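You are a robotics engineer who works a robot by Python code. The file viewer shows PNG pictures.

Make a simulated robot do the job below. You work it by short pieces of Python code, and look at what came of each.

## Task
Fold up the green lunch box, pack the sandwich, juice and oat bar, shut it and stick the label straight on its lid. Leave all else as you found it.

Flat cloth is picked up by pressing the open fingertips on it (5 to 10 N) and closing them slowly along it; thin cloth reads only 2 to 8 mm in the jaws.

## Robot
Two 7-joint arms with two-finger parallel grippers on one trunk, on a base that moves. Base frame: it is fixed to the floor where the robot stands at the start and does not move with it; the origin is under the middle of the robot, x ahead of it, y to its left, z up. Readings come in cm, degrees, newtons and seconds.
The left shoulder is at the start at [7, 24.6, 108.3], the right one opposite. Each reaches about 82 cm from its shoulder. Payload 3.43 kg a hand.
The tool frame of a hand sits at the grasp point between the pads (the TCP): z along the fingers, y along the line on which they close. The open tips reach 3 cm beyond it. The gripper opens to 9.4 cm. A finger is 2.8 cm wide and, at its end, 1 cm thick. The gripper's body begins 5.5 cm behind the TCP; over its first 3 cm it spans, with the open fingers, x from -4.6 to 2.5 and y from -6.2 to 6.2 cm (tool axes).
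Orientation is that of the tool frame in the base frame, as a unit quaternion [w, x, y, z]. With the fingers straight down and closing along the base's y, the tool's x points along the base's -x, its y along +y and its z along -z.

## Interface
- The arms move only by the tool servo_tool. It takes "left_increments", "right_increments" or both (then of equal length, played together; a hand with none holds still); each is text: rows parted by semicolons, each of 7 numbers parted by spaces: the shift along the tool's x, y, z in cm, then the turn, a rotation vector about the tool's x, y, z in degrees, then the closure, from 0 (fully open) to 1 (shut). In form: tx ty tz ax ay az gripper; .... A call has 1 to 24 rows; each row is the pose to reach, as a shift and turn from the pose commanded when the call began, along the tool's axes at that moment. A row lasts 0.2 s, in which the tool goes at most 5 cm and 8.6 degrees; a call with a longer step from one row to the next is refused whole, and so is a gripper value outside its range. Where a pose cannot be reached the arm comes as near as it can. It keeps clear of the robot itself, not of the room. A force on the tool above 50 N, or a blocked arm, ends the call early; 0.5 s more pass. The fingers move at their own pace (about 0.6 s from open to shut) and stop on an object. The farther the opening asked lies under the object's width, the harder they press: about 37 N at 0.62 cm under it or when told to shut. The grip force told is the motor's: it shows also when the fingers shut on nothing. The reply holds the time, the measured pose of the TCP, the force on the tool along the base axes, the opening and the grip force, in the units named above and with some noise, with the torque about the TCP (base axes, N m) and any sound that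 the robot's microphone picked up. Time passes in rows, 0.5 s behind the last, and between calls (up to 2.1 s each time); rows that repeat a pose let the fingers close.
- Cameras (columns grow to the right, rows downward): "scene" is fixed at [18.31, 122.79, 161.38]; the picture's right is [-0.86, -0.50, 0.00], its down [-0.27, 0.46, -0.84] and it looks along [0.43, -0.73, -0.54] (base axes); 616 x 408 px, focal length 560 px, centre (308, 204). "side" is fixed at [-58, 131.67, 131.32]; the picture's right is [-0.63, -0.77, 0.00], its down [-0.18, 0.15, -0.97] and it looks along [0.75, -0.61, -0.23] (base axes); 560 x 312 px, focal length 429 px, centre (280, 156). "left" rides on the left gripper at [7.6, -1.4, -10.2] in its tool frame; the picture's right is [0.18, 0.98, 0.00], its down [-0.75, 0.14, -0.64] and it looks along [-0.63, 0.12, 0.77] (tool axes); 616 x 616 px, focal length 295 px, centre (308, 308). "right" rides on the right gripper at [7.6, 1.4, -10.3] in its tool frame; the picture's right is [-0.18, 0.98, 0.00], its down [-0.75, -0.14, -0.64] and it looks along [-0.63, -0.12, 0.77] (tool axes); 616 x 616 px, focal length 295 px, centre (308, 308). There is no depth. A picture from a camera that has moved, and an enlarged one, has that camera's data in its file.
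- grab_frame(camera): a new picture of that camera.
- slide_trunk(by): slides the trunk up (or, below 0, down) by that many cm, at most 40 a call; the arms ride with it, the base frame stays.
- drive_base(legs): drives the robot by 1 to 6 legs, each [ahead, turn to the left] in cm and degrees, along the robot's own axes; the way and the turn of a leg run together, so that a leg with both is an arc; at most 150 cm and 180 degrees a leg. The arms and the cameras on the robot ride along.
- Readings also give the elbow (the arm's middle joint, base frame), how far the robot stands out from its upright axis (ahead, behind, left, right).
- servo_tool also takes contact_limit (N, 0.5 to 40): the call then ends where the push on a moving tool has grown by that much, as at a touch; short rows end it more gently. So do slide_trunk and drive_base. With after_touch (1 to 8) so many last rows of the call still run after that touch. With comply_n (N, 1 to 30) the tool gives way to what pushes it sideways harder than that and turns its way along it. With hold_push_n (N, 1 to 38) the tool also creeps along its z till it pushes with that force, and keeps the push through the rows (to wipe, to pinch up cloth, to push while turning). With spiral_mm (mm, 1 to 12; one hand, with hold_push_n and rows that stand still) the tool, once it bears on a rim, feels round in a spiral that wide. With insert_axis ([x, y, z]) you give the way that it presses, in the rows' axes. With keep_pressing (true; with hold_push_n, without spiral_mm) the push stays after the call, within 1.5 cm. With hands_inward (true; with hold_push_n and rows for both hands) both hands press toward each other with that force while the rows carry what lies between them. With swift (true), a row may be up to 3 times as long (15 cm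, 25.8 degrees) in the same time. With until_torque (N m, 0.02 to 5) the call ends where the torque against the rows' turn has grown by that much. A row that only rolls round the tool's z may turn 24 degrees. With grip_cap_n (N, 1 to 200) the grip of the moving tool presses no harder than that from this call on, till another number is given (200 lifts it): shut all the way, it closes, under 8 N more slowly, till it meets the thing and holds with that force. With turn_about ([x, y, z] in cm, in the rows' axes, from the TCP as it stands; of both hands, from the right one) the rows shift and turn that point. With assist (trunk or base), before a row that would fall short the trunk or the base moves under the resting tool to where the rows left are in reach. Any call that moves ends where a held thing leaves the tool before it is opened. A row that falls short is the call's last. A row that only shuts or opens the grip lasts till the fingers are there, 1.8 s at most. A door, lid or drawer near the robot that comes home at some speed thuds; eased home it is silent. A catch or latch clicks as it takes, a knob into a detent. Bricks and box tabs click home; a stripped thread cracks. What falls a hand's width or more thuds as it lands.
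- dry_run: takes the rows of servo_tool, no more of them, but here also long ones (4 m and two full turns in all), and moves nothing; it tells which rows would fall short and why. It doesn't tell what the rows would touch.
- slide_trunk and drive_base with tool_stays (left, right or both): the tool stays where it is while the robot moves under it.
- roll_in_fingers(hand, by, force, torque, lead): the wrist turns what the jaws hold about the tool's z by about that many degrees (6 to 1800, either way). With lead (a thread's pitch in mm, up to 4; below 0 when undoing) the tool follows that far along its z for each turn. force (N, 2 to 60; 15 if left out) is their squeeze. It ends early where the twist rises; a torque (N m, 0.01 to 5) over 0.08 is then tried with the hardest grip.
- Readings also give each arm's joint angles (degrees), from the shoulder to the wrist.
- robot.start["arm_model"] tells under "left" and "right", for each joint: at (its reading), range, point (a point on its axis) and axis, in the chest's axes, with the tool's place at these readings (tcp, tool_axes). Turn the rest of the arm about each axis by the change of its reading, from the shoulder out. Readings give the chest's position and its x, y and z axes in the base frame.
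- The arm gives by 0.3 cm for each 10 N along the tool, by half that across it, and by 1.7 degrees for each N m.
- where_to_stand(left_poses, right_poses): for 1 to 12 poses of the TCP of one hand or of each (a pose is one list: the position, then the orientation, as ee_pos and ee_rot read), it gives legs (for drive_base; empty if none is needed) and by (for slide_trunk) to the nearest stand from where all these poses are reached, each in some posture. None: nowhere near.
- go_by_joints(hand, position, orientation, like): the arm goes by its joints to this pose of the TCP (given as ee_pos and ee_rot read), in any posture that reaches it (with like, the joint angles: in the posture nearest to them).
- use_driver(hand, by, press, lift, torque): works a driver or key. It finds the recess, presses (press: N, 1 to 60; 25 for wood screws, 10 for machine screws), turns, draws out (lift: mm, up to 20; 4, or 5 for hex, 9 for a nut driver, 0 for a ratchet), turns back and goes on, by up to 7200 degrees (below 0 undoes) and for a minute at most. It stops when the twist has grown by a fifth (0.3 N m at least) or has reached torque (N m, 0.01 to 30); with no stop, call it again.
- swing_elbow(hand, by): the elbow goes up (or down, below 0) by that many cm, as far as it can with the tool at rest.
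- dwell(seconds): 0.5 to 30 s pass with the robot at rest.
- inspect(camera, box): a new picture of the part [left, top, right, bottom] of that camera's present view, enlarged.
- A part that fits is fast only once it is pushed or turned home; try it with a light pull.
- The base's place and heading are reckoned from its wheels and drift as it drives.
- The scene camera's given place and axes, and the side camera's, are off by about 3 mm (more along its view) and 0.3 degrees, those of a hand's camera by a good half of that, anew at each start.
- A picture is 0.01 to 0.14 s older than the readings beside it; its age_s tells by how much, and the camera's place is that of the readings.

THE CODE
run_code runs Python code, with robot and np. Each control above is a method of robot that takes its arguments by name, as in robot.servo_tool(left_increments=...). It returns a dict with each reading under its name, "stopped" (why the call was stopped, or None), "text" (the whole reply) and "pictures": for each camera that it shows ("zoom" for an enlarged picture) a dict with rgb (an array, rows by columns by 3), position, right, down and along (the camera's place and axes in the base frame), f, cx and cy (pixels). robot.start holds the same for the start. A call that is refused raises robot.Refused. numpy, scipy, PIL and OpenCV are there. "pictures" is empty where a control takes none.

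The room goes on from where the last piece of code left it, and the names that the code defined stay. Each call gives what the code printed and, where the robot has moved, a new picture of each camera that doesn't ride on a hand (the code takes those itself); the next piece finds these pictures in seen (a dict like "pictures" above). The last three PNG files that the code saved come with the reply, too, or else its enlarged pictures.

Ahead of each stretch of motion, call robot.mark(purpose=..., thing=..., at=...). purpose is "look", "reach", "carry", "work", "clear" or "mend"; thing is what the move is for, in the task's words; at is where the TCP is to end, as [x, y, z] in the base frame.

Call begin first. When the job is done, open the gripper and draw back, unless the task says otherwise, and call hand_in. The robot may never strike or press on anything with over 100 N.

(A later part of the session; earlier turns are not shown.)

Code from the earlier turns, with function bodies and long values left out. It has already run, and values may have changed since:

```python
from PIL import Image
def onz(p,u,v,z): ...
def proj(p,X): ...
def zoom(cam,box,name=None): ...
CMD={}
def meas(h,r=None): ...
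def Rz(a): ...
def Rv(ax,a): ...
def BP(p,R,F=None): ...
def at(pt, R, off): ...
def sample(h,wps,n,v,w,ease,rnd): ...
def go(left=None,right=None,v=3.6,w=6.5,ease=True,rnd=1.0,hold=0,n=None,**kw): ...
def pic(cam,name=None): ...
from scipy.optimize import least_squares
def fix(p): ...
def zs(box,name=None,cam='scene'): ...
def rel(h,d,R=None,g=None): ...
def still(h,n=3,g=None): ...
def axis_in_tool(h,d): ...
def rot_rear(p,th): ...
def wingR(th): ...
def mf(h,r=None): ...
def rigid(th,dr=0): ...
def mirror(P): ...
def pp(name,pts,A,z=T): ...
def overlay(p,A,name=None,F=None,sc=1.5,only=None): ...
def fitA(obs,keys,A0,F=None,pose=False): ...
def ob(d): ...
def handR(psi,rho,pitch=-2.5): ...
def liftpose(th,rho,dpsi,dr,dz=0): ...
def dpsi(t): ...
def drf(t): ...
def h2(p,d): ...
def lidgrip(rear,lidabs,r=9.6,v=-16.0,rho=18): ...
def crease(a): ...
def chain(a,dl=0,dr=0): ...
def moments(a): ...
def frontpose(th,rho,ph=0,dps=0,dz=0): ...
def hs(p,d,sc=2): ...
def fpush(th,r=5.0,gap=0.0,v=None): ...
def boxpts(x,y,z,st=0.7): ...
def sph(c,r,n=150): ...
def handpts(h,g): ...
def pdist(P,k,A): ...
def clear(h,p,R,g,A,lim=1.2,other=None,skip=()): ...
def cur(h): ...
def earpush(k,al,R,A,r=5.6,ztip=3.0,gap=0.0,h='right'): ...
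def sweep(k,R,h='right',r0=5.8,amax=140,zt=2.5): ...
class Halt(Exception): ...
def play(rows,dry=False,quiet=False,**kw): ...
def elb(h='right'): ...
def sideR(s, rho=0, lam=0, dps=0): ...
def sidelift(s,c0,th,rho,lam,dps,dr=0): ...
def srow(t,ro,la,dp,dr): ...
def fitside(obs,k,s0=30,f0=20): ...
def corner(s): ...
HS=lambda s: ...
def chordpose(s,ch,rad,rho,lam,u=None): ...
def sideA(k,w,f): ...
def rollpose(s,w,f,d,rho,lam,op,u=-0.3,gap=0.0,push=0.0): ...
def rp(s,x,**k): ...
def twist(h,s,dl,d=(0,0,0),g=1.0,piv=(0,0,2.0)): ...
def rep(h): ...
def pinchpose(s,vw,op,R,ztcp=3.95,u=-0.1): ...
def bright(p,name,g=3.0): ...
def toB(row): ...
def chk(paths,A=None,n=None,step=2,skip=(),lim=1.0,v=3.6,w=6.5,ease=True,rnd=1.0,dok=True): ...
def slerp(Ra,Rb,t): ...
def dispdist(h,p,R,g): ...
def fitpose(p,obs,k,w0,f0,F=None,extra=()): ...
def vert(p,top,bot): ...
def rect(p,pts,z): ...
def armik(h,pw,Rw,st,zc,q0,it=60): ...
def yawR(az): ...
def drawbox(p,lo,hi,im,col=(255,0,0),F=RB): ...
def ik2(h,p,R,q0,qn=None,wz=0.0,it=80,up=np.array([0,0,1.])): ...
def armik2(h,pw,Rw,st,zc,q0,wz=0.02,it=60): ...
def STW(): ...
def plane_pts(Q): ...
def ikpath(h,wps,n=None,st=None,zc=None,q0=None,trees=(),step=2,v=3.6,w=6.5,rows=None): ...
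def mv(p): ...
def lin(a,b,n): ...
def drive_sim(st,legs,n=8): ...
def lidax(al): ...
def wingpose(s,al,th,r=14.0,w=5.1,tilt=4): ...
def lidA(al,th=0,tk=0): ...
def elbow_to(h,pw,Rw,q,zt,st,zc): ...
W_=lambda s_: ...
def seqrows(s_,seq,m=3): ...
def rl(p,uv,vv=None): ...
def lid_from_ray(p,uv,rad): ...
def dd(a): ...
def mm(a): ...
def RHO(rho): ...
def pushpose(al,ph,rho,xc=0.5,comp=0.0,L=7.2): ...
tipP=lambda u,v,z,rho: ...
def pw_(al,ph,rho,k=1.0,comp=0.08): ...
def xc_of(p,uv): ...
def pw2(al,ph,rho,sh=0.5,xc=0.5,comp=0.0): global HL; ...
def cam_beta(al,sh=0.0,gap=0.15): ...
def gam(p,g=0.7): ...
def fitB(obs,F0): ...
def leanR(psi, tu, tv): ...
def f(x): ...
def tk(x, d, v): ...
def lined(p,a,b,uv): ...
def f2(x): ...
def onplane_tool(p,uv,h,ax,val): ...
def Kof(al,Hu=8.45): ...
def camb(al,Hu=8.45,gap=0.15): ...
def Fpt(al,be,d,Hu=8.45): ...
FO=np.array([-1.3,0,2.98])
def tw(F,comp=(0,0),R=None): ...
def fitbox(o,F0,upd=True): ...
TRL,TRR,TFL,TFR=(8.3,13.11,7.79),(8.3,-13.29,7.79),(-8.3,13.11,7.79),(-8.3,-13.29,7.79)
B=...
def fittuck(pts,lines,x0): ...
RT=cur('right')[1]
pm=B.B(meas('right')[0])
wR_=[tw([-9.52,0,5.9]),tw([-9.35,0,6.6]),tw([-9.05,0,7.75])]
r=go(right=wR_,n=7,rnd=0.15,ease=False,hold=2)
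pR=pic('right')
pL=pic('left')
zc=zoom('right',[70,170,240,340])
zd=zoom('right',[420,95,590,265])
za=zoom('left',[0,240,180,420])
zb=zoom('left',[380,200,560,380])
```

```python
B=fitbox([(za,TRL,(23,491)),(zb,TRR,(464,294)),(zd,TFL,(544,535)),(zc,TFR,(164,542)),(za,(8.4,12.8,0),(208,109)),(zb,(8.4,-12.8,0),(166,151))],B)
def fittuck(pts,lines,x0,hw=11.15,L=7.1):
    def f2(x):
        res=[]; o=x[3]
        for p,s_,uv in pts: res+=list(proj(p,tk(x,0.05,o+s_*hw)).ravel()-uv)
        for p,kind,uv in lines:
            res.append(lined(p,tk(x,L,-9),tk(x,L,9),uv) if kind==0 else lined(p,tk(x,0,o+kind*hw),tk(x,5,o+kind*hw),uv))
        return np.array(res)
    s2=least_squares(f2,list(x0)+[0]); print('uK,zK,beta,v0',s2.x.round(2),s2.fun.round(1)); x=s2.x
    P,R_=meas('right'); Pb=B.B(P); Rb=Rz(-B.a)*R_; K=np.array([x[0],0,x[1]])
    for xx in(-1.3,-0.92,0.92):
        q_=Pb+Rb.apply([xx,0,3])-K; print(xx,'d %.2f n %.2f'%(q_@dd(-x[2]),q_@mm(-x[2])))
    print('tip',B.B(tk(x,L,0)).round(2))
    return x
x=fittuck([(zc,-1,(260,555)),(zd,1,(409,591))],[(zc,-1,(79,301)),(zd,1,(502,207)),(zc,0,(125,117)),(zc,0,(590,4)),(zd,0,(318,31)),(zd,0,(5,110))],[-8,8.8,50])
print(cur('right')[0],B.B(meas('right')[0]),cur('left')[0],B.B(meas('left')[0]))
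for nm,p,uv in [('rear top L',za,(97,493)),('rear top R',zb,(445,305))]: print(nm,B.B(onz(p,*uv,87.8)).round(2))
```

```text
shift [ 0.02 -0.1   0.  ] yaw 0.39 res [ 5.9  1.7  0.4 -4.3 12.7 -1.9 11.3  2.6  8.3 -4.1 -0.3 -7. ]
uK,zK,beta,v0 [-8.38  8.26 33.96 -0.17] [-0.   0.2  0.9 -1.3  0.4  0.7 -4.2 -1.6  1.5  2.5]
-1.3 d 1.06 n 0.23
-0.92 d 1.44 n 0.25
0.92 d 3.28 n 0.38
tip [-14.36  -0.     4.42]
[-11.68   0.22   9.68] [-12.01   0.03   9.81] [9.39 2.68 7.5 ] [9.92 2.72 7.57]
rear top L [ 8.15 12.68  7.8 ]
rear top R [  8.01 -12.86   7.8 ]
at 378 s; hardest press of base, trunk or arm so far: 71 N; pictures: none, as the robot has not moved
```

```python
RT=RHO(30)*Rv([1,0,0],0.3)
Rm_=Rz(-B.a)*meas('right')[1]; print(Rm_.as_matrix().round(3), (Rz(-B.a)*CMD['right'][1]).as_matrix().round(3))
RT=RHO(30); VR=0.0
pm=B.B(meas('right')[0]); CMD['right']=(B.W(pm+[0.1,0,-0.02]),meas('right')[1])
pm=B.B(meas('left')[0]); CMD['left']=(B.W(pm+[-0.13,0,0]),meas('left')[1])
PO=np.array([-1.42,0,2.0])
def Ptip(al,ph,Hu=8.0,L=7.1): return Kof(al,Hu)+L*dd(al-ph)+0.15*mm(al-ph)
def pwp(al,ph,comp=(0.2,0.05),R=None,Hu=8.0):
    R=R or RT; p=at(Ptip(al,ph,Hu)+[comp[0],0,comp[1]],R,PO); p[1]=VR; return (*BP(p,R),0.55)
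K=np.array([-8.38,0,8.26]); fp=lambda d,n_:K+d*dd(-33)+n_*mm(-33)
wR_=[tw(fp(3.0,0.65)),tw(fp(7.3,0.7)),tw(fp(7.65,0.1)),tw(fp(7.5,-0.85)),pwp(1.1,35,(0.05,0)),pwp(7,46),pwp(16,66)]
for w_ in wR_: print(B.B(w_[0]).round(2), 'disp',dispdist('right',*w_))
ikpath('right',wR_,step=3,n=12)
```

```text
[[-0.87  0.05  0.5 ]
 [ 0.04  1.   -0.02]
 [-0.5  -0.   -0.87]] [[-0.86  0.05  0.5 ]
 [ 0.04  1.   -0.03]
 [-0.5   0.   -0.87]]
[-13.87   0.     9.1 ] disp 107.58246781398363
[-17.5  -0.    6.8] disp 103.89953553327089
[-17.47   0.     6.11] disp 103.36432358286591
[-16.82  -0.     5.39] disp 103.12580269115418
[-16.45   0.     5.45] disp 103.36022500026814
[-15.82   0.     6.66] disp 104.63897547777782
[-14.38   0.     8.17] disp 106.58243057499841
0 [60.2  0.6 89.6] e0.0/0.0 mg23(j4) q [  80.   28.   65.  121. -118.  -91.  133.] el [ 34. -19. 119.] arm/hand []
3 [58.2  2.  88.2] e0.0/0.0 mg21(j4) q [  77.   28.   64.  123. -122.  -93.  135.] el [ 34. -19. 117.] arm/hand []
6 [57.2  2.7 86.9] e0.0/0.0 mg21(j4) q [  74.   28.   63.  123. -125.  -93.  136.] el [ 34. -18. 116.] arm/hand []
9 [57.9  2.3 87.1] e0.0/0.0 mg22(j4) q [  73.   29.   64.  122. -125.  -93.  134.] el [ 33. -19. 116.] arm/hand []
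11 [58.7  1.7 88.2] e0.0/0.0 mg22(j4) q [  74.   29.   66.  122. -123.  -93.  132.] el [ 33. -19. 116.] arm/hand []
at 378 s; hardest press of base, trunk or arm so far: 71 N; pictures: none, as the robot has not moved
```

```python
dmin=min(dispdist('right',*toB(w_)) for w_ in wR_); print(dmin)
if dmin>1.5:
    robot.mark(purpose='work',thing='green lunch box (raise the lid by the tuck flap and fold the flap)',at=wR_[-1][0].round(1).tolist())
    rows=sample('right',wR_[:4],7,3.6,6.5,False,0.25)
    c0=CMD['right']; CMD['right']=(wR_[3][0],wR_[3][1]); rows+=sample('right',wR_[4:],8,3.6,6.5,False,0.2); CMD['right']=c0
    rows+=[rows[-1]]*2
    r=play({'right':rows})
    print(np.array(r['right_moment'])@B.R,mf('right'),mf('left'))
    pR=pic('right'); pL=pic('left')
    Image.fromarray(np.hstack([gam(pL),gam(pR)])).save('o.png')
    z1=zs([320,125,420,215],'z1.png')
```

```text
4.36263170874317
R box [-14.63   0.25   8.05] z [ 0.49 -0.   -0.87] y [ 0.01  1.   -0.  ] F [-4.94  0.02 -0.1 ] open 4.18 gf 0.0 err [-0.25  0.25 -0.12] q [  78.   26.   62.  122. -121.  -92.  136.]
  >> left_mean force: [4.25, -2.5, -0.35]
  >> right_mean force: [-5.09, 2.49, -0.35]
[-0.01  0.08  0.02] [-5.59 -0.95 -0.35] [ 4.91  0.45 -0.35]
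at 382 s; hardest press of base, trunk or arm so far: 71 N; pictures: scene, side, o.png, z1.png
```

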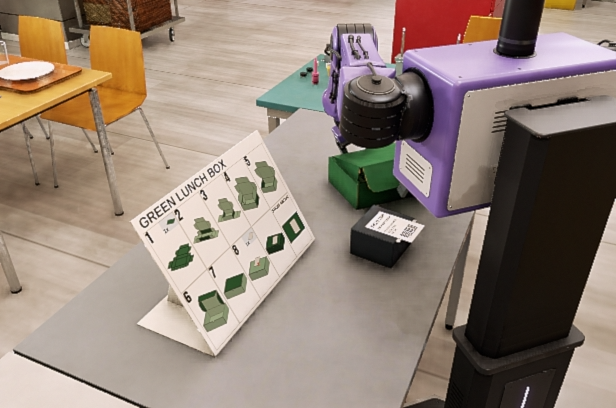

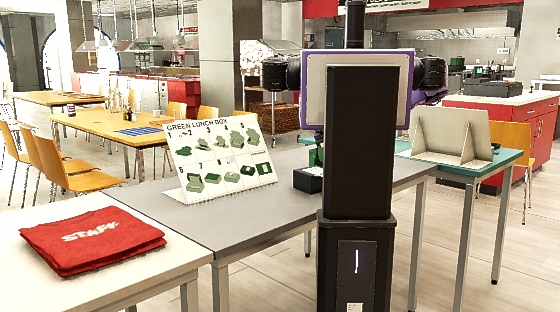

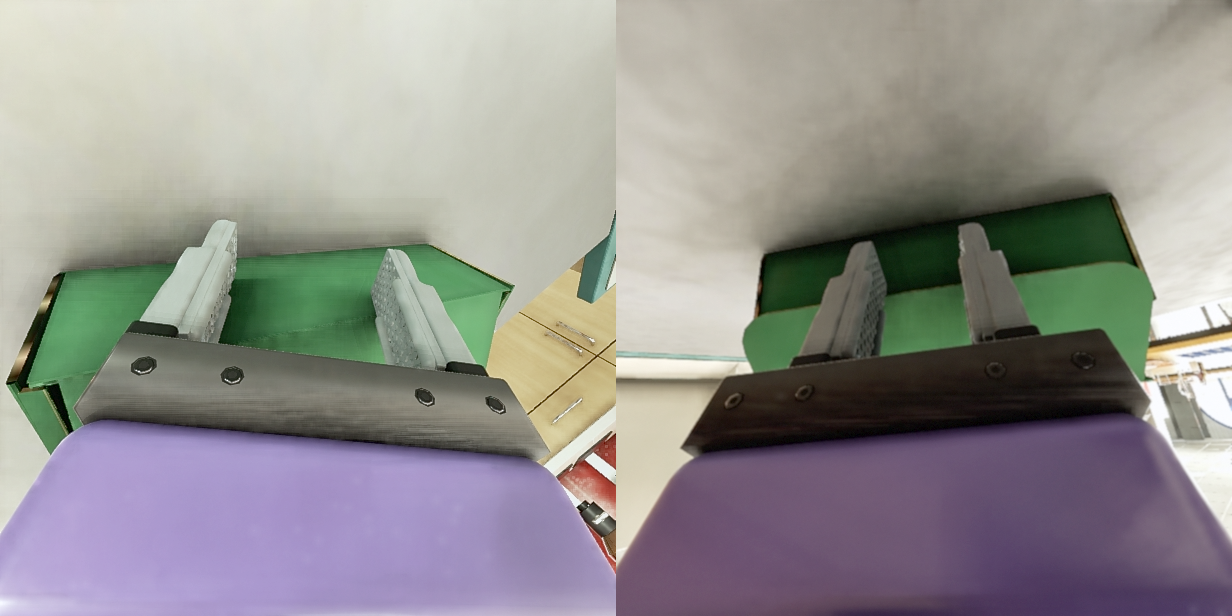

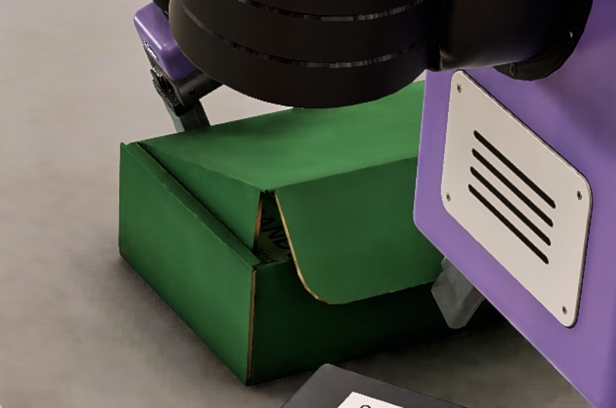

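```python
zc=zoom('right',[250,240,370,360],'b.png')
print(onplane_tool(pR,(308,289),'right',0,-1.42))
```

```text
[-1.42 -0.3   2.31]
at 382 s; hardest press of base, trunk or arm so far: 71 N; pictures: b.png
```

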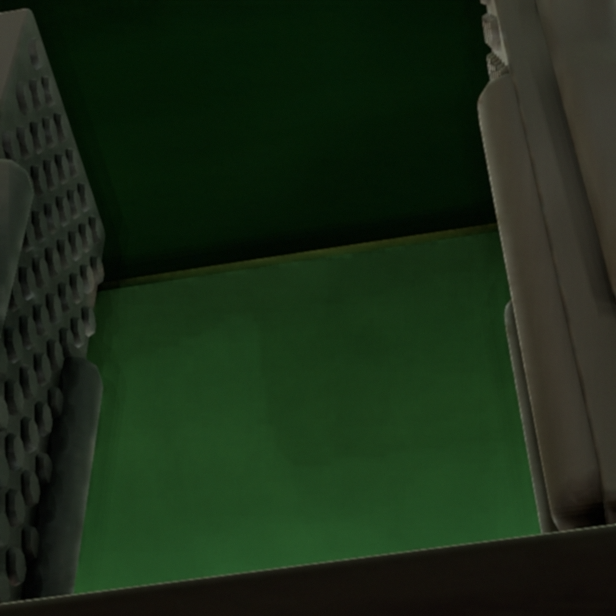

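```python
pc=onplane_tool(zc,(300,258),'right',0,-1.42); print(pc)
P,R_=meas('right'); Pt=B.B(P+R_.apply(pc)); print('tip',Pt)
sol=least_squares(lambda x:(Ptip(x[0],x[1])-Pt)[[0,2]],[16,66]); print(sol.x)
PO=np.array([-1.42,0,pc[2]])
for al,ph in[(22,81),(27,92),(30,100),(30.5,103)]:
    w_=pwp(al,ph); p_,R2,_=toB(w_); print(al,ph,'P',Ptip(al,ph).round(2),'F',(p_+R2.apply([-1.42,0,3])).round(2),'N',(p_+R2.apply([1.42,0,3])).round(2))
```

```text
[-1.42 -0.28  2.19]
tip [-12.31  -0.05   6.85]
[15.35 66.23]
22 81 P [-10.9    0.     8.05] F [-10.29   0.     7.4 ] N [-12.75   0.     5.98]
27 92 P [-9.66  0.    8.98] F [-9.05 -0.    8.33] N [-11.51  -0.     6.91]
30 100 P [-8.69  0.    9.48] F [-8.08  0.    8.83] N [-10.54   0.     7.41]
30.5 103 P [-8.32  0.    9.5 ] F [-7.72  0.    8.85] N [-10.18   0.     7.43]
at 382 s; hardest press of base, trunk or arm so far: 71 N; pictures: none, as the robot has not moved
```

```python
wR_=[pwp(22,81),pwp(27,92),pwp(30,100),pwp(30.5,104)]
robot.mark(purpose='work',thing='green lunch box (raise the lid and fold the tuck flap)',at=wR_[-1][0].round(1).tolist())
r=go(right=wR_,n=9,rnd=0.3,ease=False,hold=2)
print(np.array(r['right_moment'])@B.R,mf('right'),mf('left'))
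pR=pic('right'); pL=pic('left')
Image.fromarray(np.hstack([gam(pL),gam(pR)])).save('o.png')
z1=zs([320,115,420,215],'z1.png')
```

```text
R box [-10.49   0.15  10.64] z [ 0.5  -0.   -0.87] y [ 0.  1. -0.] F [-3.23 -0.48 -0.9 ] open 4.18 gf 0.0 err [-0.16  0.15 -0.05] q [  82.   27.   66.  119. -116.  -88.  128.]
  >> left_mean force: [3.35, -2.22, 0.29]
  >> right_mean force: [-2.81, 2.36, -1.37]
[0.01 0.06 0.01] [-3.66  0.28 -1.37] [4.02 0.15 0.29]
at 384 s; hardest press of base, trunk or arm so far: 71 N; pictures: scene, side, o.png, z1.png
```

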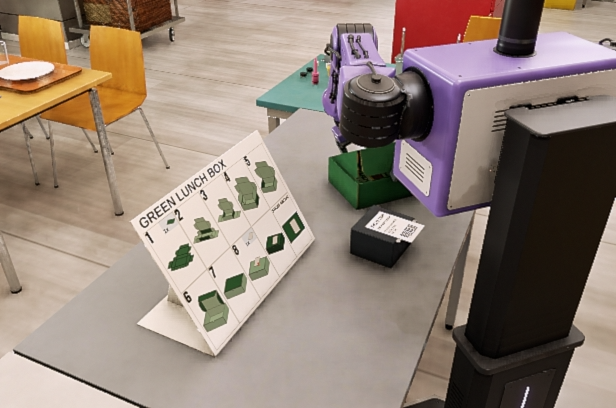

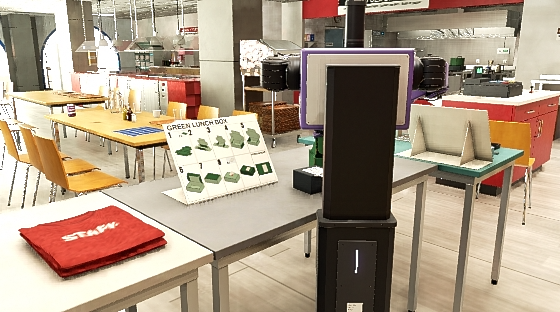

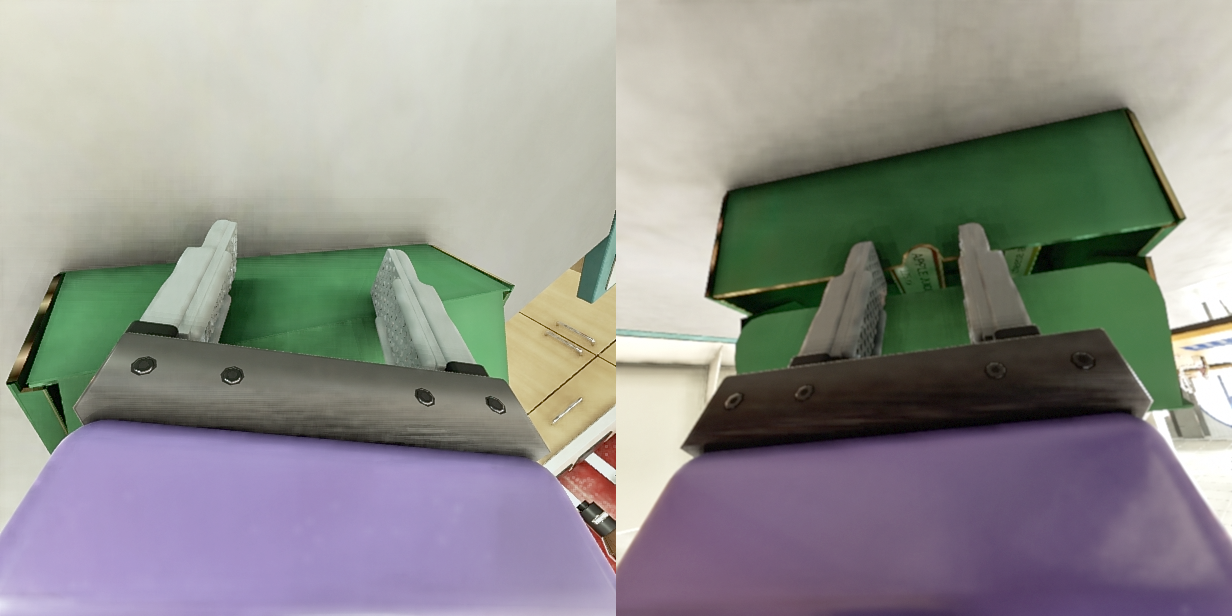

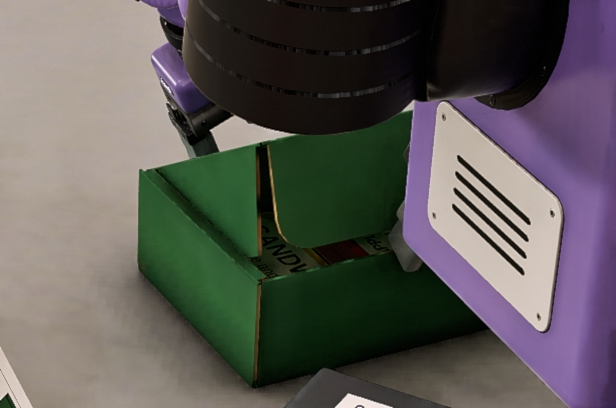

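```python
wR_=[pwp(30.5,95,(0.12,0.03)),pwp(30.3,85,(0.06,0)),pwp(30,76,(0.0,0)),pwp(29.5,68,(0,0))]
robot.mark(purpose='reach',thing='green lunch box (face of the tuck flap)',at=wR_[-1][0].round(1).tolist())
r=go(right=wR_,n=7,rnd=0.3,ease=False,hold=2)
print(np.array(r['right_moment'])@B.R,mf('right'),mf('left'))
pR=pic('right'); pL=pic('left')
Image.fromarray(np.hstack([gam(pL),gam(pR)])).save('o.png')
z1=zs([320,115,420,215],'z1.png')
```

```text
R box [-14.26   0.22  12.87] z [ 0.5  -0.01 -0.87] y [ 0.01  1.   -0.  ] F [-0.64  0.03 -0.1 ] open 4.18 gf 0.1 err [-0.09  0.22  0.01] q [  83.   28.   66.  127. -113.  -96.  135.]
  >> left_mean force: [1.51, -0.81, 1.39]
  >> right_mean force: [0.01, -0.15, 0.34]
[-0.02 -0.   -0.01] [ 0.1  -0.12  0.34] [1.7  0.22 1.39]
at 386 s; hardest press of base, trunk or arm so far: 71 N; pictures: scene, side, o.png, z1.png
```

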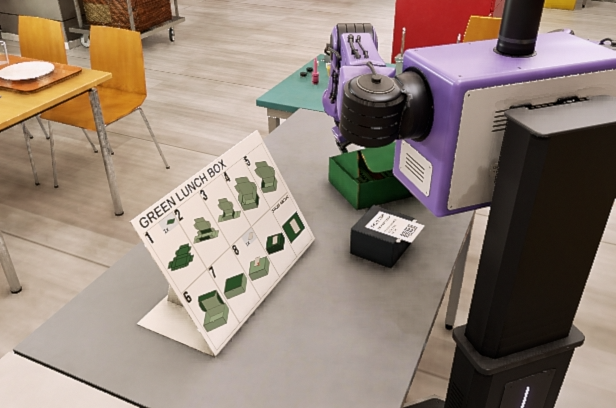

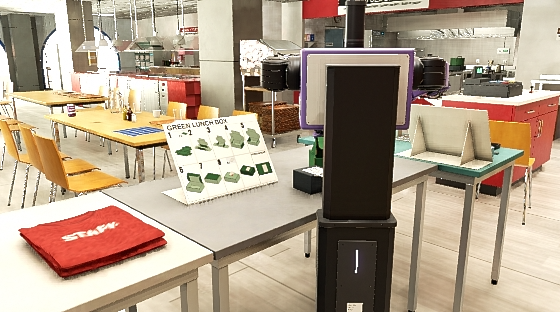

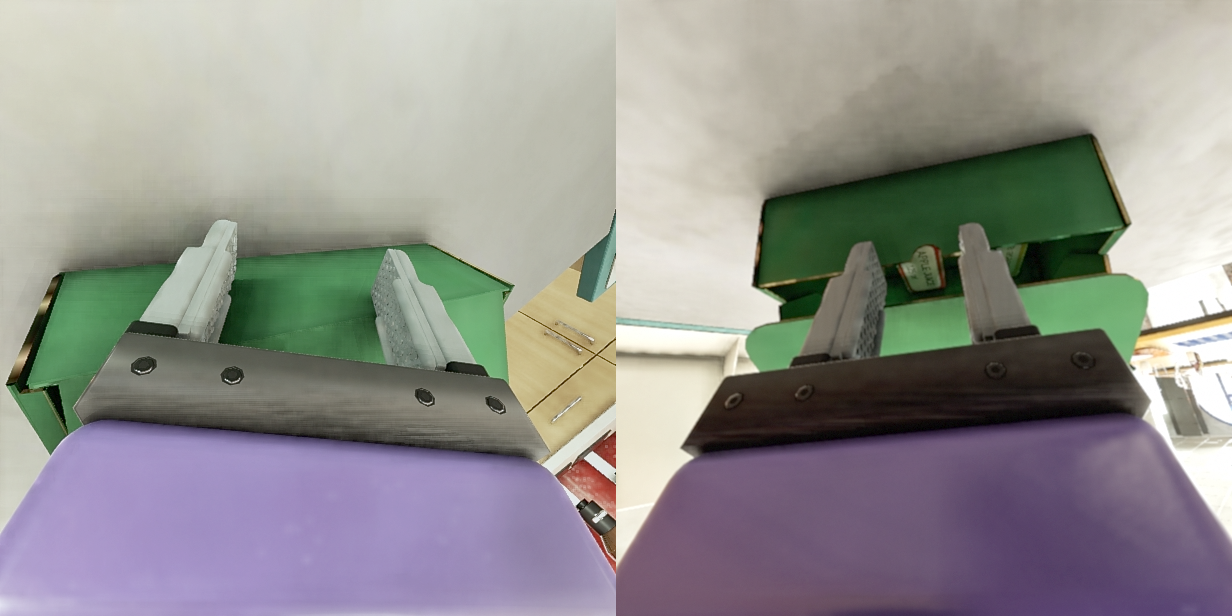

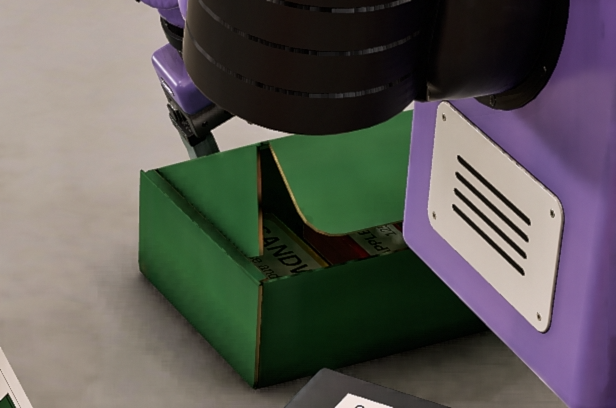

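```python
zc=zoom('right',[115,260,245,390]); zd=zoom('right',[430,250,560,380]); ze=zoom('right',[250,230,370,350])
Image.fromarray(np.hstack([gam(zc),gam(zd),gam(ze)])).save('b.png')
```

```text
at 386 s; hardest press of base, trunk or arm so far: 71 N; pictures: b.png
```

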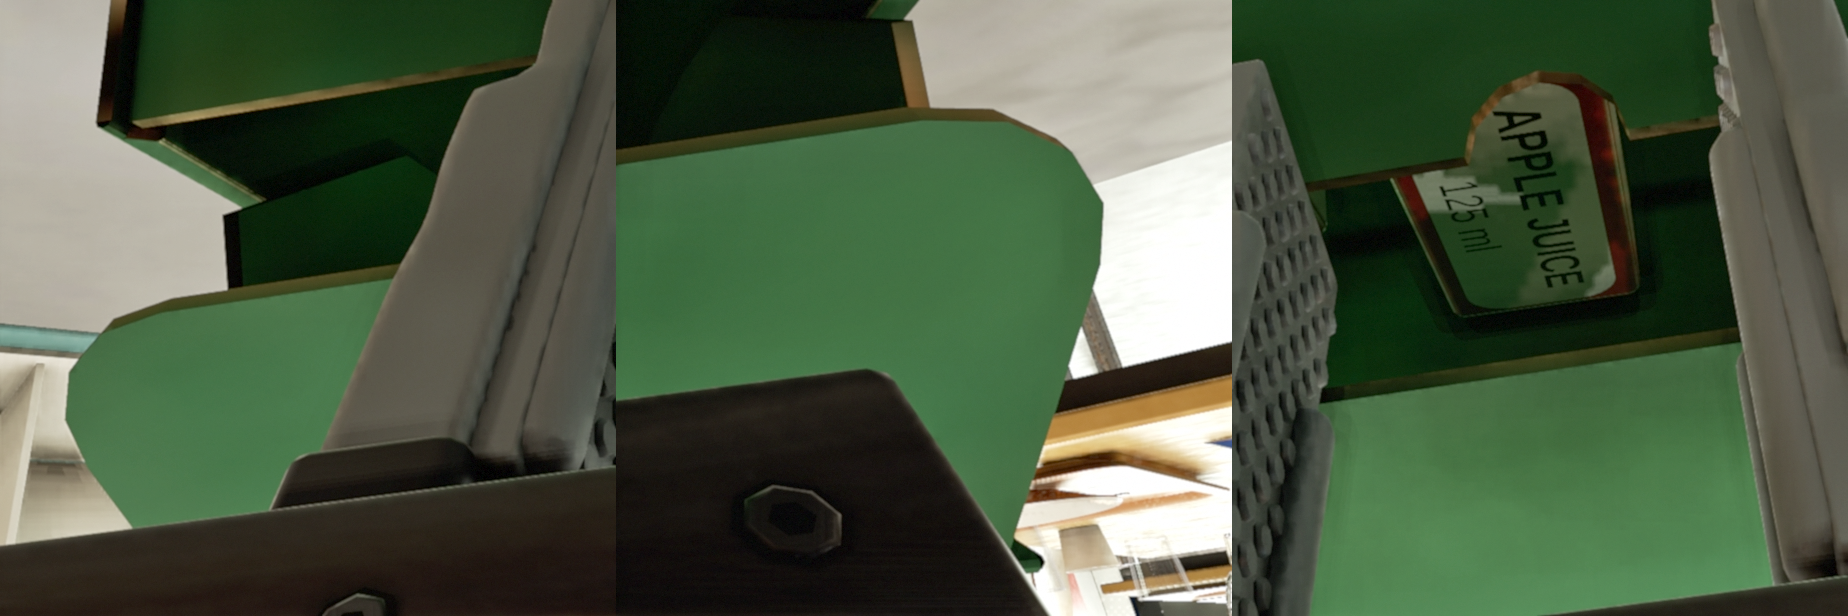

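```python
x=fittuck([(zd,1,(398,541))],[(zc,-1,(67,420)),(zc,-1,(130,526)),(zd,1,(483,265)),(zc,0,(168,311)),(zc,0,(388,281)),(zd,0,(300,121)),(zd,0,(5,163)),(ze,0,(100,400)),(ze,0,(500,344))],[-6,16,45])
print('alpha',np.degrees(np.arcsin((x[1]-7.95)/16.3)),'Hu',x[0]+np.sqrt(16.3**2-(x[1]-7.95)**2))
print(onplane_tool(ze,(300,372),'right',0,-1.42))
for p,uv in[(zc,(134,120)),(zc,(530,58)),(zc,(140,128)),(ze,(80,182)),(ze,(235,158)),(ze,(395,128)),(ze,(395,138))]:
    print(uv,B.B(onz(p,*uv,87.8)).round(2),B.B(onz(p,*uv,87.95)).round(2))
```

```text
uK,zK,beta,v0 [-6.07 16.02 30.96 -0.1 ] [-11.3   8.    7.9 -11.6  -9.2   2.1   4.    0.5  -0.3  -0.    2. ]
-1.3 d 7.39 n -1.51
-0.92 d 7.77 n -1.50
0.92 d 9.61 n -1.48
tip [-12.24   0.    12.5 ]
alpha 29.670669070222868 Hu 8.092728882123087
[-1.42 -0.37  1.14]
(134, 120) [ -8.46 -12.73   7.8 ] [ -8.72 -12.51   7.95]
(530, 58) [-8.37 -6.29  7.8 ] [-8.63 -6.18  7.95]
(140, 128) [ -8.18 -12.83   7.8 ] [ -8.45 -12.61   7.95]
(80, 182) [-8.44 -3.42  7.8 ] [-8.7  -3.35  7.95]
(235, 158) [-8.4  -1.28  7.8 ] [-8.66 -1.24  7.95]
(395, 128) [-8.5  0.9  7.8] [-8.76  0.91  7.95]
(395, 138) [-8.24  0.87  7.8 ] [-8.5   0.88  7.95]
at 386 s; hardest press of base, trunk or arm so far: 71 N; pictures: none, as the robot has not moved
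```

```python
K=np.array([x[0],0,x[1]]); be0=x[2]; fp=lambda d,n_:K+d*dd(-be0)+n_*mm(-be0)
HU=8.09; D_=4.8; VR=-0.15
def fw(al,ph,comp=(0.2,-0.03)): return tw(Fpt(al,ph-al,D_,HU)+0.07*mm(al-ph),comp)
wR_=[tw(fp(7.7,-0.8)),tw(fp(7.6,0.55)),tw(fp(5.6,0.6)),tw(fp(D_,0.3)),fw(29.7,68,(0.05,-0.03)),fw(29.7,80,(0.12,-0.03)),fw(29.5,92,(0.18,-0.03)),fw(28.7,102,(0.22,-0.03)),fw(27.3,108,(0.27,-0.05))]
for w_ in wR_: print(B.B(w_[0]).round(2))
robot.mark(purpose='work',thing='green lunch box (tuck the flap behind the front wall)',at=wR_[-1][0].round(1).tolist())
r=go(right=wR_,n=16,rnd=0.25,ease=False,hold=2)
print(np.array(r['right_moment'])@B.R,mf('right'),mf('left'))
pR=pic('right'); pL=pic('left')
Image.fromarray(np.hstack([gam(pL),gam(pR)])).save('o.png')
z1=zs([320,115,420,215],'z1.png')
```

```text
[-14.88  -0.15  13.3 ]
[-15.49  -0.15  14.51]
[-13.8   -0.15  15.58]
[-12.96  -0.15  15.74]
[-12.54  -0.15  15.12]
[-11.8   -0.15  14.37]
[-10.94  -0.15  13.72]
[-10.19  -0.15  13.14]
[-9.73 -0.15 12.61]
R box [-9.94  0.04 12.71] z [ 0.5  -0.   -0.87] y [ 0.  1. -0.] F [-3.45  0.35 -0.1 ] open 4.18 gf 0.1 err [-0.2   0.19  0.1 ] q [  84.   28.   68.  120. -113.  -89.  127.]
  >> left_mean force: [2.2, -1.66, -0.02]
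  >> right_mean force: [-2.58, 2.37, 0.96]
[0.05 0.04 0.02] [-3.48  0.42  0.96] [ 2.76 -0.06 -0.02]
at 390 s; hardest press of base, trunk or arm so far: 71 N; pictures: scene, side, o.png, z1.png
```

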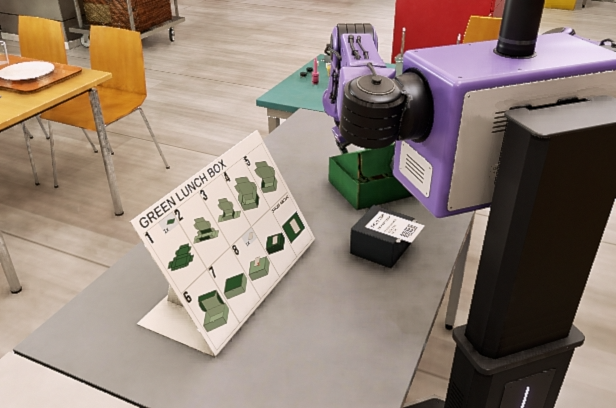

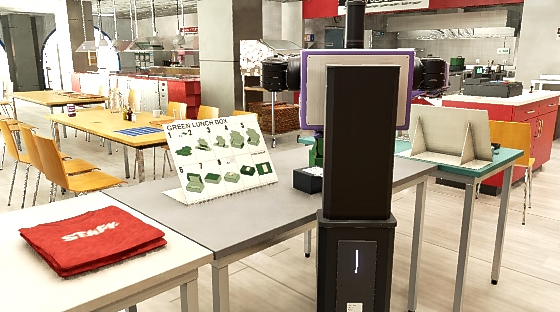

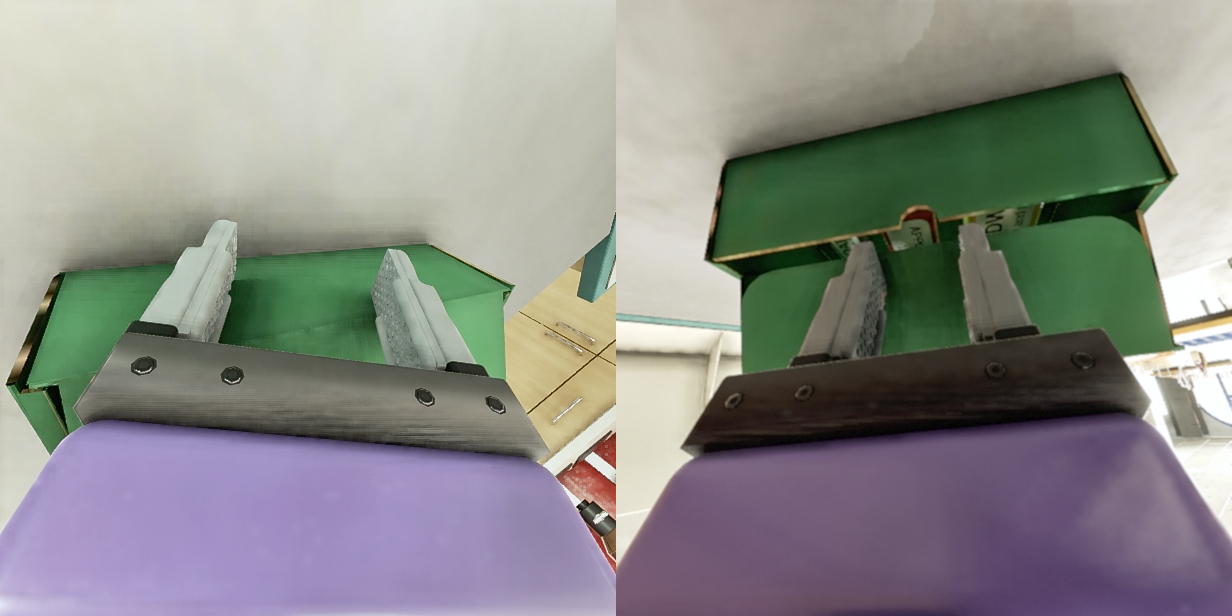

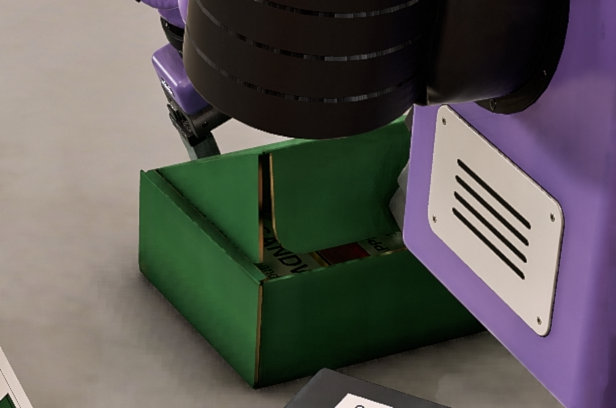

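```python
zc=zoom('right',[85,225,235,375]); zd=zoom('right',[420,190,590,360]); ze=zoom('right',[250,180,370,300])
Image.fromarray(np.hstack([gam(zc),gam(zd),gam(ze)])).save('b.png')
```

```text
at 390 s; hardest press of base, trunk or arm so far: 71 N; pictures: b.png
```

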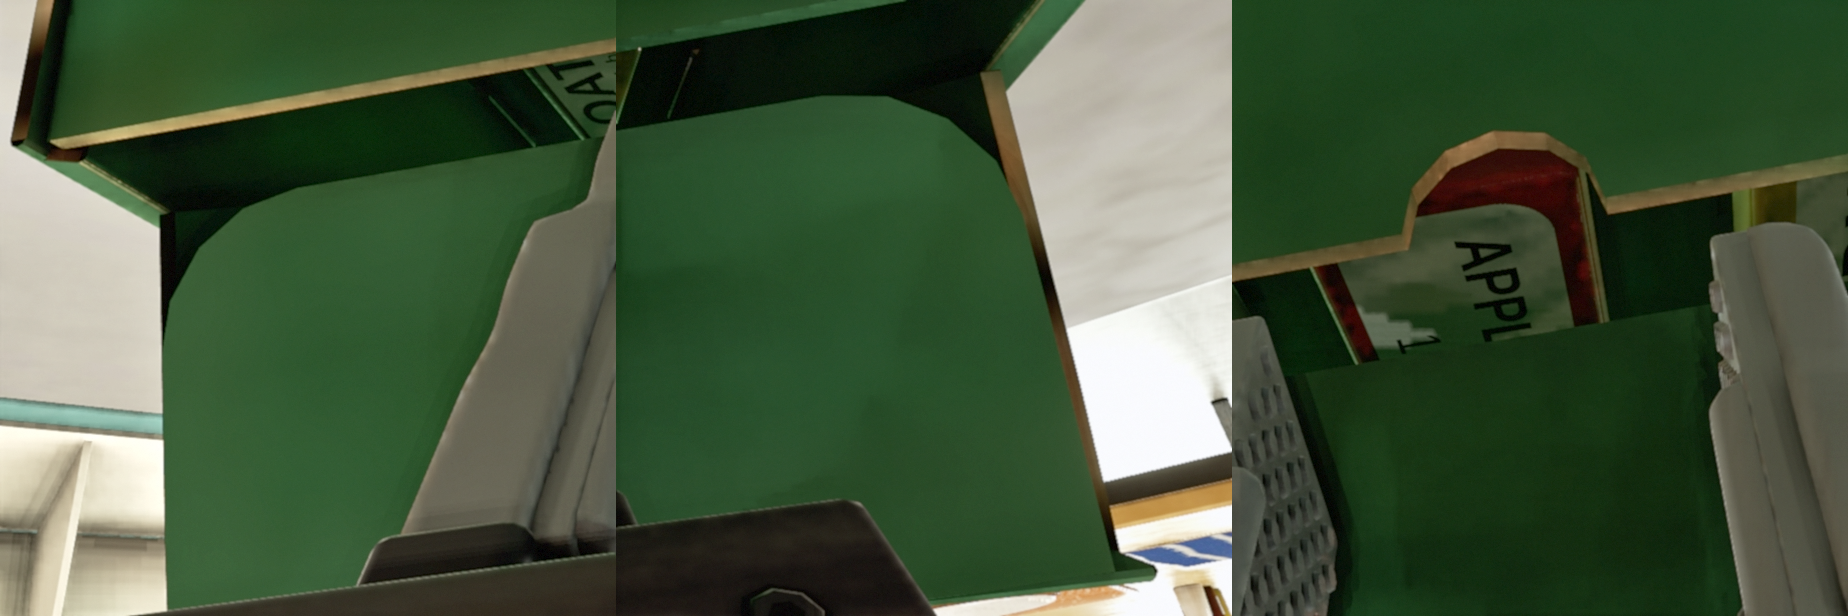

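```python
x=fittuck([(zd,1,(500,569))],[(zc,-1,(163,345)),(zc,-1,(167,600)),(zd,1,(405,214)),(zc,0,(299,188)),(zc,0,(595,139)),(zd,0,(203,96)),(zd,0,(5,129)),(ze,0,(130,364)),(ze,0,(470,306))],[-6,16,80])
print('alpha',np.degrees(np.arcsin((x[1]-7.95)/16.3)),'Hu',x[0]+np.sqrt(16.3**2-(x[1]-7.95)**2))
# the tip edge, from its ray and the contact at F
P,R_=meas('right'); Fm=B.B(P+R_.apply(FO)); o,d=rl(ze,(300,334)); print('F',Fm)
for zz in (8.2,8.5,8.8,9.1): t=(zz-o[2])/d[2]; X=o+t*d; print(X.round(2),'dist to F %.2f'%np.linalg.norm((X-Fm)[[0,2]]),'beta %.1f'%np.degrees(np.arctan2(Fm[2]-X[2],Fm[0]-X[0])))
for p,uv in[(zc,(62,148)),(zc,(600,52)),(ze,(10,278)),(ze,(600,171))]: print(uv,B.B(onz(p,*uv,87.8)).round(2))
```

```text
uK,zK,beta,v0 [-6.37 15.62 79.51 -0.21] [-0.   1.6 -1.3  0.6  0.3  0.1  1.4 -0.4 -1.1  0.8  0.6]
-1.3 d 4.96 n 0.04
-0.92 d 5.20 n 0.33
0.92 d 6.39 n 1.73
tip [-7.81 -0.    8.67]
alpha 28.083107467034452 Hu 8.009789262807622
F [-7.32  0.02 10.78]
[-7.09 -0.16  8.2 ] dist to F 2.59 beta 95.2
[-7.56 -0.11  8.5 ] dist to F 2.29 beta 84.2
[-8.02 -0.05  8.8 ] dist to F 2.10 beta 70.5
[-8.49 -0.    9.1 ] dist to F 2.04 beta 55.1
(62, 148) [ -8.54 -12.51   7.8 ]
(600, 52) [-8.53 -4.3   7.8 ]
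(10, 278) [-8.51 -3.09  7.8 ]
(600, 171) [-8.53  3.27  7.8 ]
at 390 s; hardest press of base, trunk or arm so far: 71 N; pictures: none, as the robot has not moved
```

```python
HU=8.01; D_=4.96
def fw(al,ph,comp=(0.3,-0.09)): return tw(Fpt(al,ph-al,D_,HU),comp)
print(B.B(fw(28.1,107.6)[0]),cur('right')[0])
wR_=[fw(25,108.5),fw(22.5,107.5),fw(20.5,105.3)]
r=go(right=wR_,n=6,rnd=0.2,ease=False,hold=2)
print(np.array(r['right_moment'])@B.R,mf('right'),mf('left'))
pR=pic('right'); pL=pic('left')
Image.fromarray(np.hstack([gam(pL),gam(pR)])).save('o.png')
z1=zs([320,115,420,215],'z1.png')
```

```text
[-9.74 -0.15 12.62] [-9.73 -0.15 12.61]
R box [-10.36   0.    10.71] z [ 0.5  -0.01 -0.87] y [ 0.  1. -0.] F [-1.72 -0.01  0.4 ] open 4.18 gf 0.0 err [-0.19  0.15  0.14] q [  81.   28.   67.  119. -116.  -88.  128.]
  >> left_mean force: [2.1, -1.41, 0.13]
  >> right_mean force: [-0.91, 1.7, 0.24]
[-0.    0.02  0.03] [-1.73  0.85  0.24] [2.53 0.08 0.13]
at 392 s; hardest press of base, trunk or arm so far: 71 N; pictures: scene, side, o.png, z1.png
```

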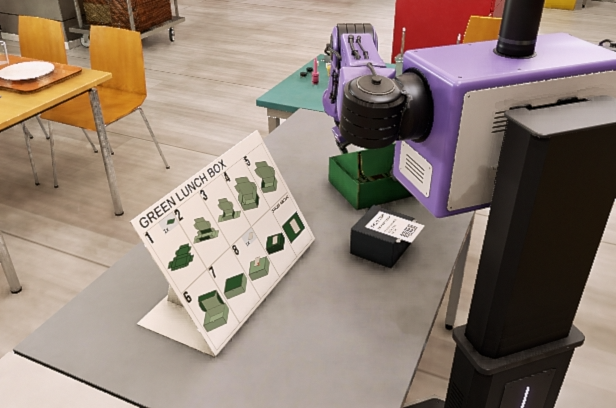

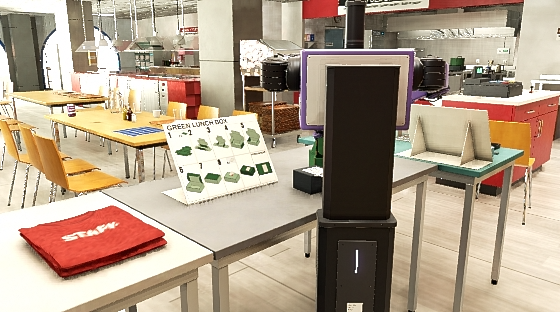

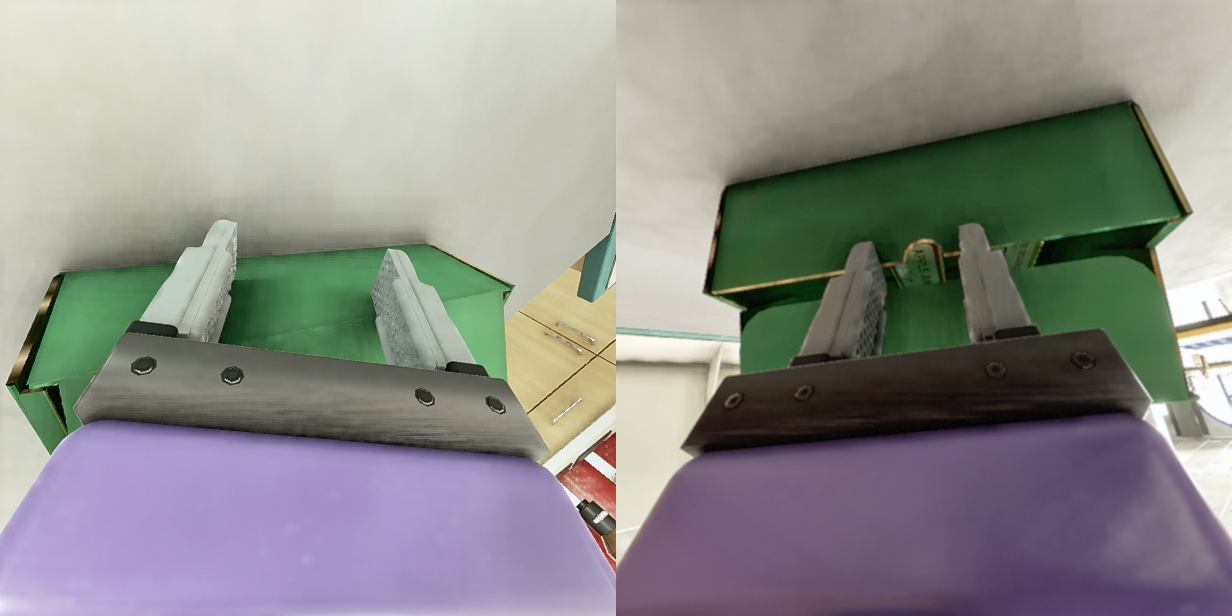

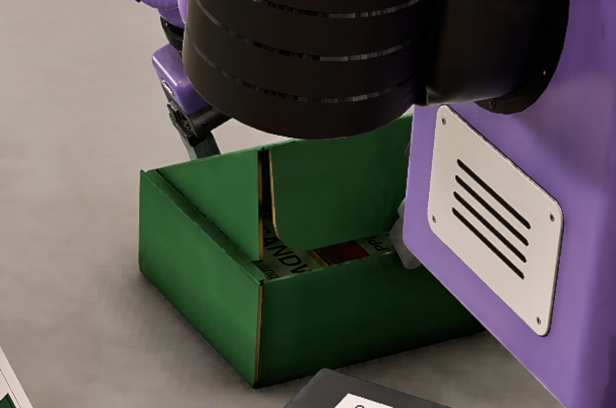

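```python
zc=zoom('right',[80,255,230,405]); zd=zoom('right',[420,220,610,410]); ze=zoom('right',[240,210,370,340])
Image.fromarray(np.hstack([gam(zc),gam(zd),gam(ze)])).save('b.png')
```

```text
at 392 s; hardest press of base, trunk or arm so far: 71 N; pictures: b.png
```

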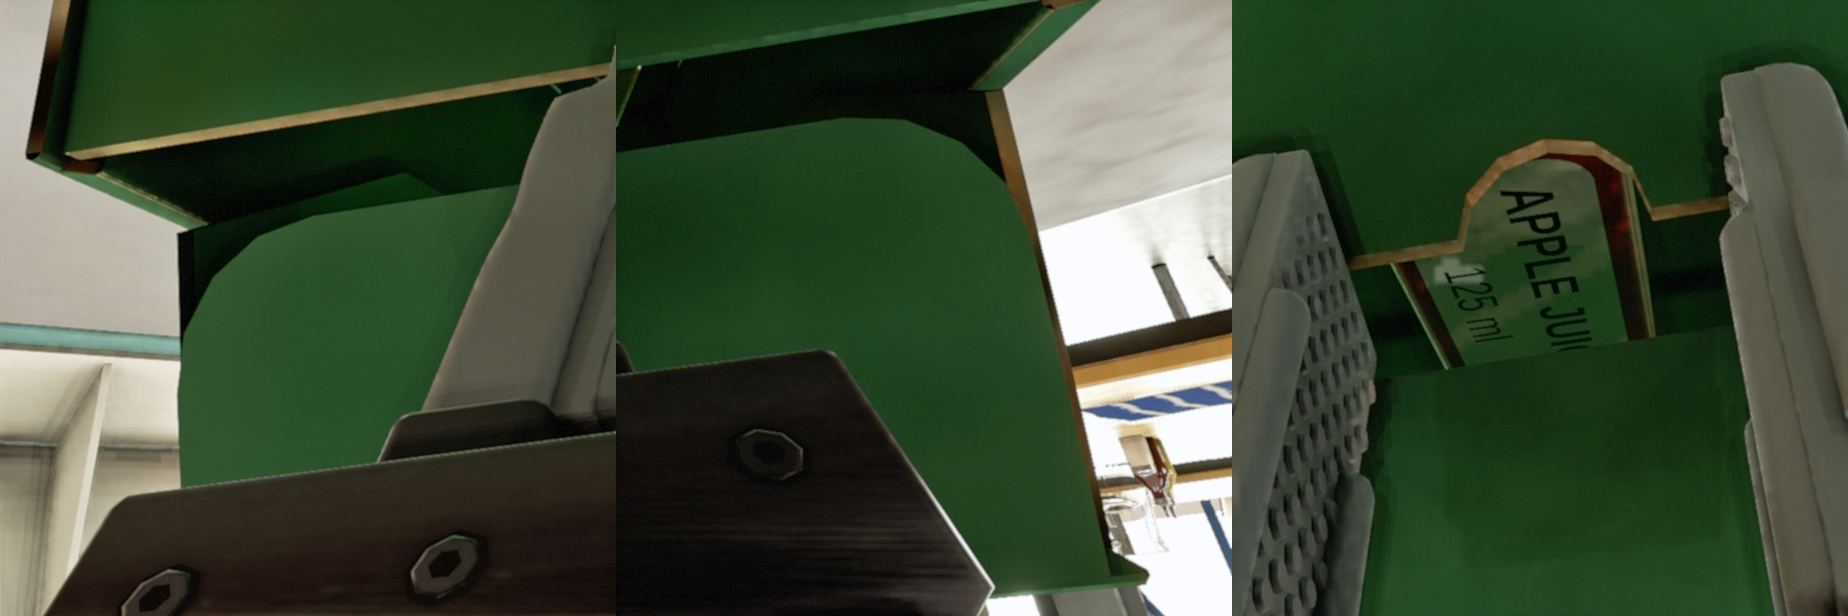

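```python
x=fittuck([(zd,1,(496,575))],[(zc,-1,(179,390)),(zc,-1,(182,487)),(zd,1,(423,250)),(zc,0,(314,215)),(zc,0,(515,185)),(zd,0,(228,117)),(zd,0,(5,152)),(ze,0,(160,378)),(ze,0,(490,326))],[-6,16,80])
print('alpha',np.degrees(np.arcsin((x[1]-7.95)/16.3)),'Hu',x[0]+np.sqrt(16.3**2-(x[1]-7.95)**2))
print('tip edge on side plane',onplane_tool(ze,(300,356),'right',0,-1.42))
P,R_=meas('right'); print('F',B.B(P+R_.apply(FO)))
for p,uv in[(zc,(78,160)),(zc,(600,78)),(ze,(125,267)),(ze,(490,210))]: print(uv,B.B(onz(p,*uv,87.8)).round(2))
print('pad far corner',onplane_tool(ze,(143,350),'right',1,-2.09),onplane_tool(ze,(78,152),'right',1,-2.09))
```

```text
uK,zK,beta,v0 [-6.11 15.95 76.12 -0.08] [ 0.1  2.2  0.6 -1.4  0.6  0.6  1.1 -1.3 -0.2  1.8 -0.1]
-1.3 d 7.37 n -0.14
-0.92 d 7.63 n 0.13
0.92 d 8.91 n 1.46
tip [-7.96 -0.    9.09]
alpha 29.393971059451836 Hu 8.095176926996636
tip edge on side plane [-1.42 -0.58  2.8 ]
F [-7.75 -0.02  8.78]
(78, 160) [ -8.2  -12.67   7.8 ]
(600, 78) [-8.14 -4.82  7.8 ]
(125, 267) [-8.26 -2.45  7.8 ]
(490, 210) [-8.21  1.76  7.8 ]
pad far corner [-0.49 -2.09  2.01] [ 1.87 -2.09  2.01]
at 392 s; hardest press of base, trunk or arm so far: 71 N; pictures: none, as the robot has not moved
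```

```python
P,R_=meas('right'); Pc=B.B(P+R_.apply([-1.35,0,2.8])); print('contact',Pc,'cmd',cur('right')[0])
RT2=RHO(13); c_off=cur('right')[0]-B.B(P)
def rot_about(rho): 
    R=RHO(rho); p=at(Pc,R,[-1.35,0,2.8])+c_off; p[1]=cur('right')[0][1]; return (*BP(p,R),0.55)
wR_=[rot_about(24),rot_about(18),rot_about(13)]
RL2=leanR(-180,0,6); gL=0.55
def lidpt(al,r_,Hu=8.1): return np.array([Hu,0,7.95])+r_*dd(al)+0.15*mm(al)
def lpress(al,r_=9.6,v=3.0,gap=0.0,R=None):
    R=R or RL2; off=[-1.28,-(9.4*(1-gL)/2+0.5),3.0]   # front corner of the lower fingertip
    pt=lidpt(al,r_)+[0,v+2.6,gap]; return (*BP(at(pt,R,off),R),gL)
print(RL2.apply([0,-1,0]),RL2.apply([-1,0,0]))
pl,Rl,gl=cur('left')
wL_=[(*BP(pl+[0.5,0.6,2.5],Rl),gl),(*BP([10.0,4.2,14.5],slerp(Rl,RL2,0.25)),0.3),(*BP([5.5,3.8,17.3],slerp(Rl,RL2,0.65)),0.45),lpress(29.4,gap=1.0)]
print(B.B(wL_[-1][0]))
n=chk({'left':wL_,'right':wR_},A=lidA(29.4,90,105),lim=1.3,step=2)
go(left=wL_,right=wR_,dry=True)
```

```text
contact [-7.79 -0.02  8.96] cmd [-10.17  -0.15  10.57]
[-0.    0.99 -0.1 ] [-1. -0.  0.]
[ 1.09  3.31 17.05]
0 l [10.1  3.3 10.1] g0.22 fing-rear 0.3, fing-lid 0.3, hands 13.7 e0.0/0.0 mg2(j2) elb[ 67.  18. 129.]
0 r [-10.1  -0.1  10.7] g0.55 fing-front 0.1, fing-tuck 0.0, hands 13.7 e0.0/0.0 mg26(j4) elb[ 34. -19. 119.]
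2 l [ 7.1  3.9 16.1] g0.39 hands 10.6 e0.4/0.6 mg0(j2) elb[ 65.  19. 135.]
2 r [-9.8 -0.1 11. ] g0.55 fing-front 0.2, fing-tuck -0.0, hands 10.6 e0.0/0.0 mg30(j4) elb[ 35. -19. 121.]
4 l [ 1.1  3.3 17.1] g0.55 fing-lid 0.6, hands 4.1 e3.1/9.8 mg0(j2) elb[ 63.  20. 139.]
4 r [-9.5 -0.1 11.2] g0.55 fing-front 0.3, fing-tuck -0.0, hands 4.1 e0.0/0.0 mg33(j4) elb[ 36. -19. 122.]
DRY 5 left hand would fall short: row 4, 5 (row 4: the arm would meet the robot's body; short by 3.5 cm and 6.0 degrees; another posture of the arm reaches the last pose; with assist the robot looks for a place from which the rows are in reach)
at 392 s; hardest press of base, trunk or arm so far: 71 N; pictures: scene, side
```

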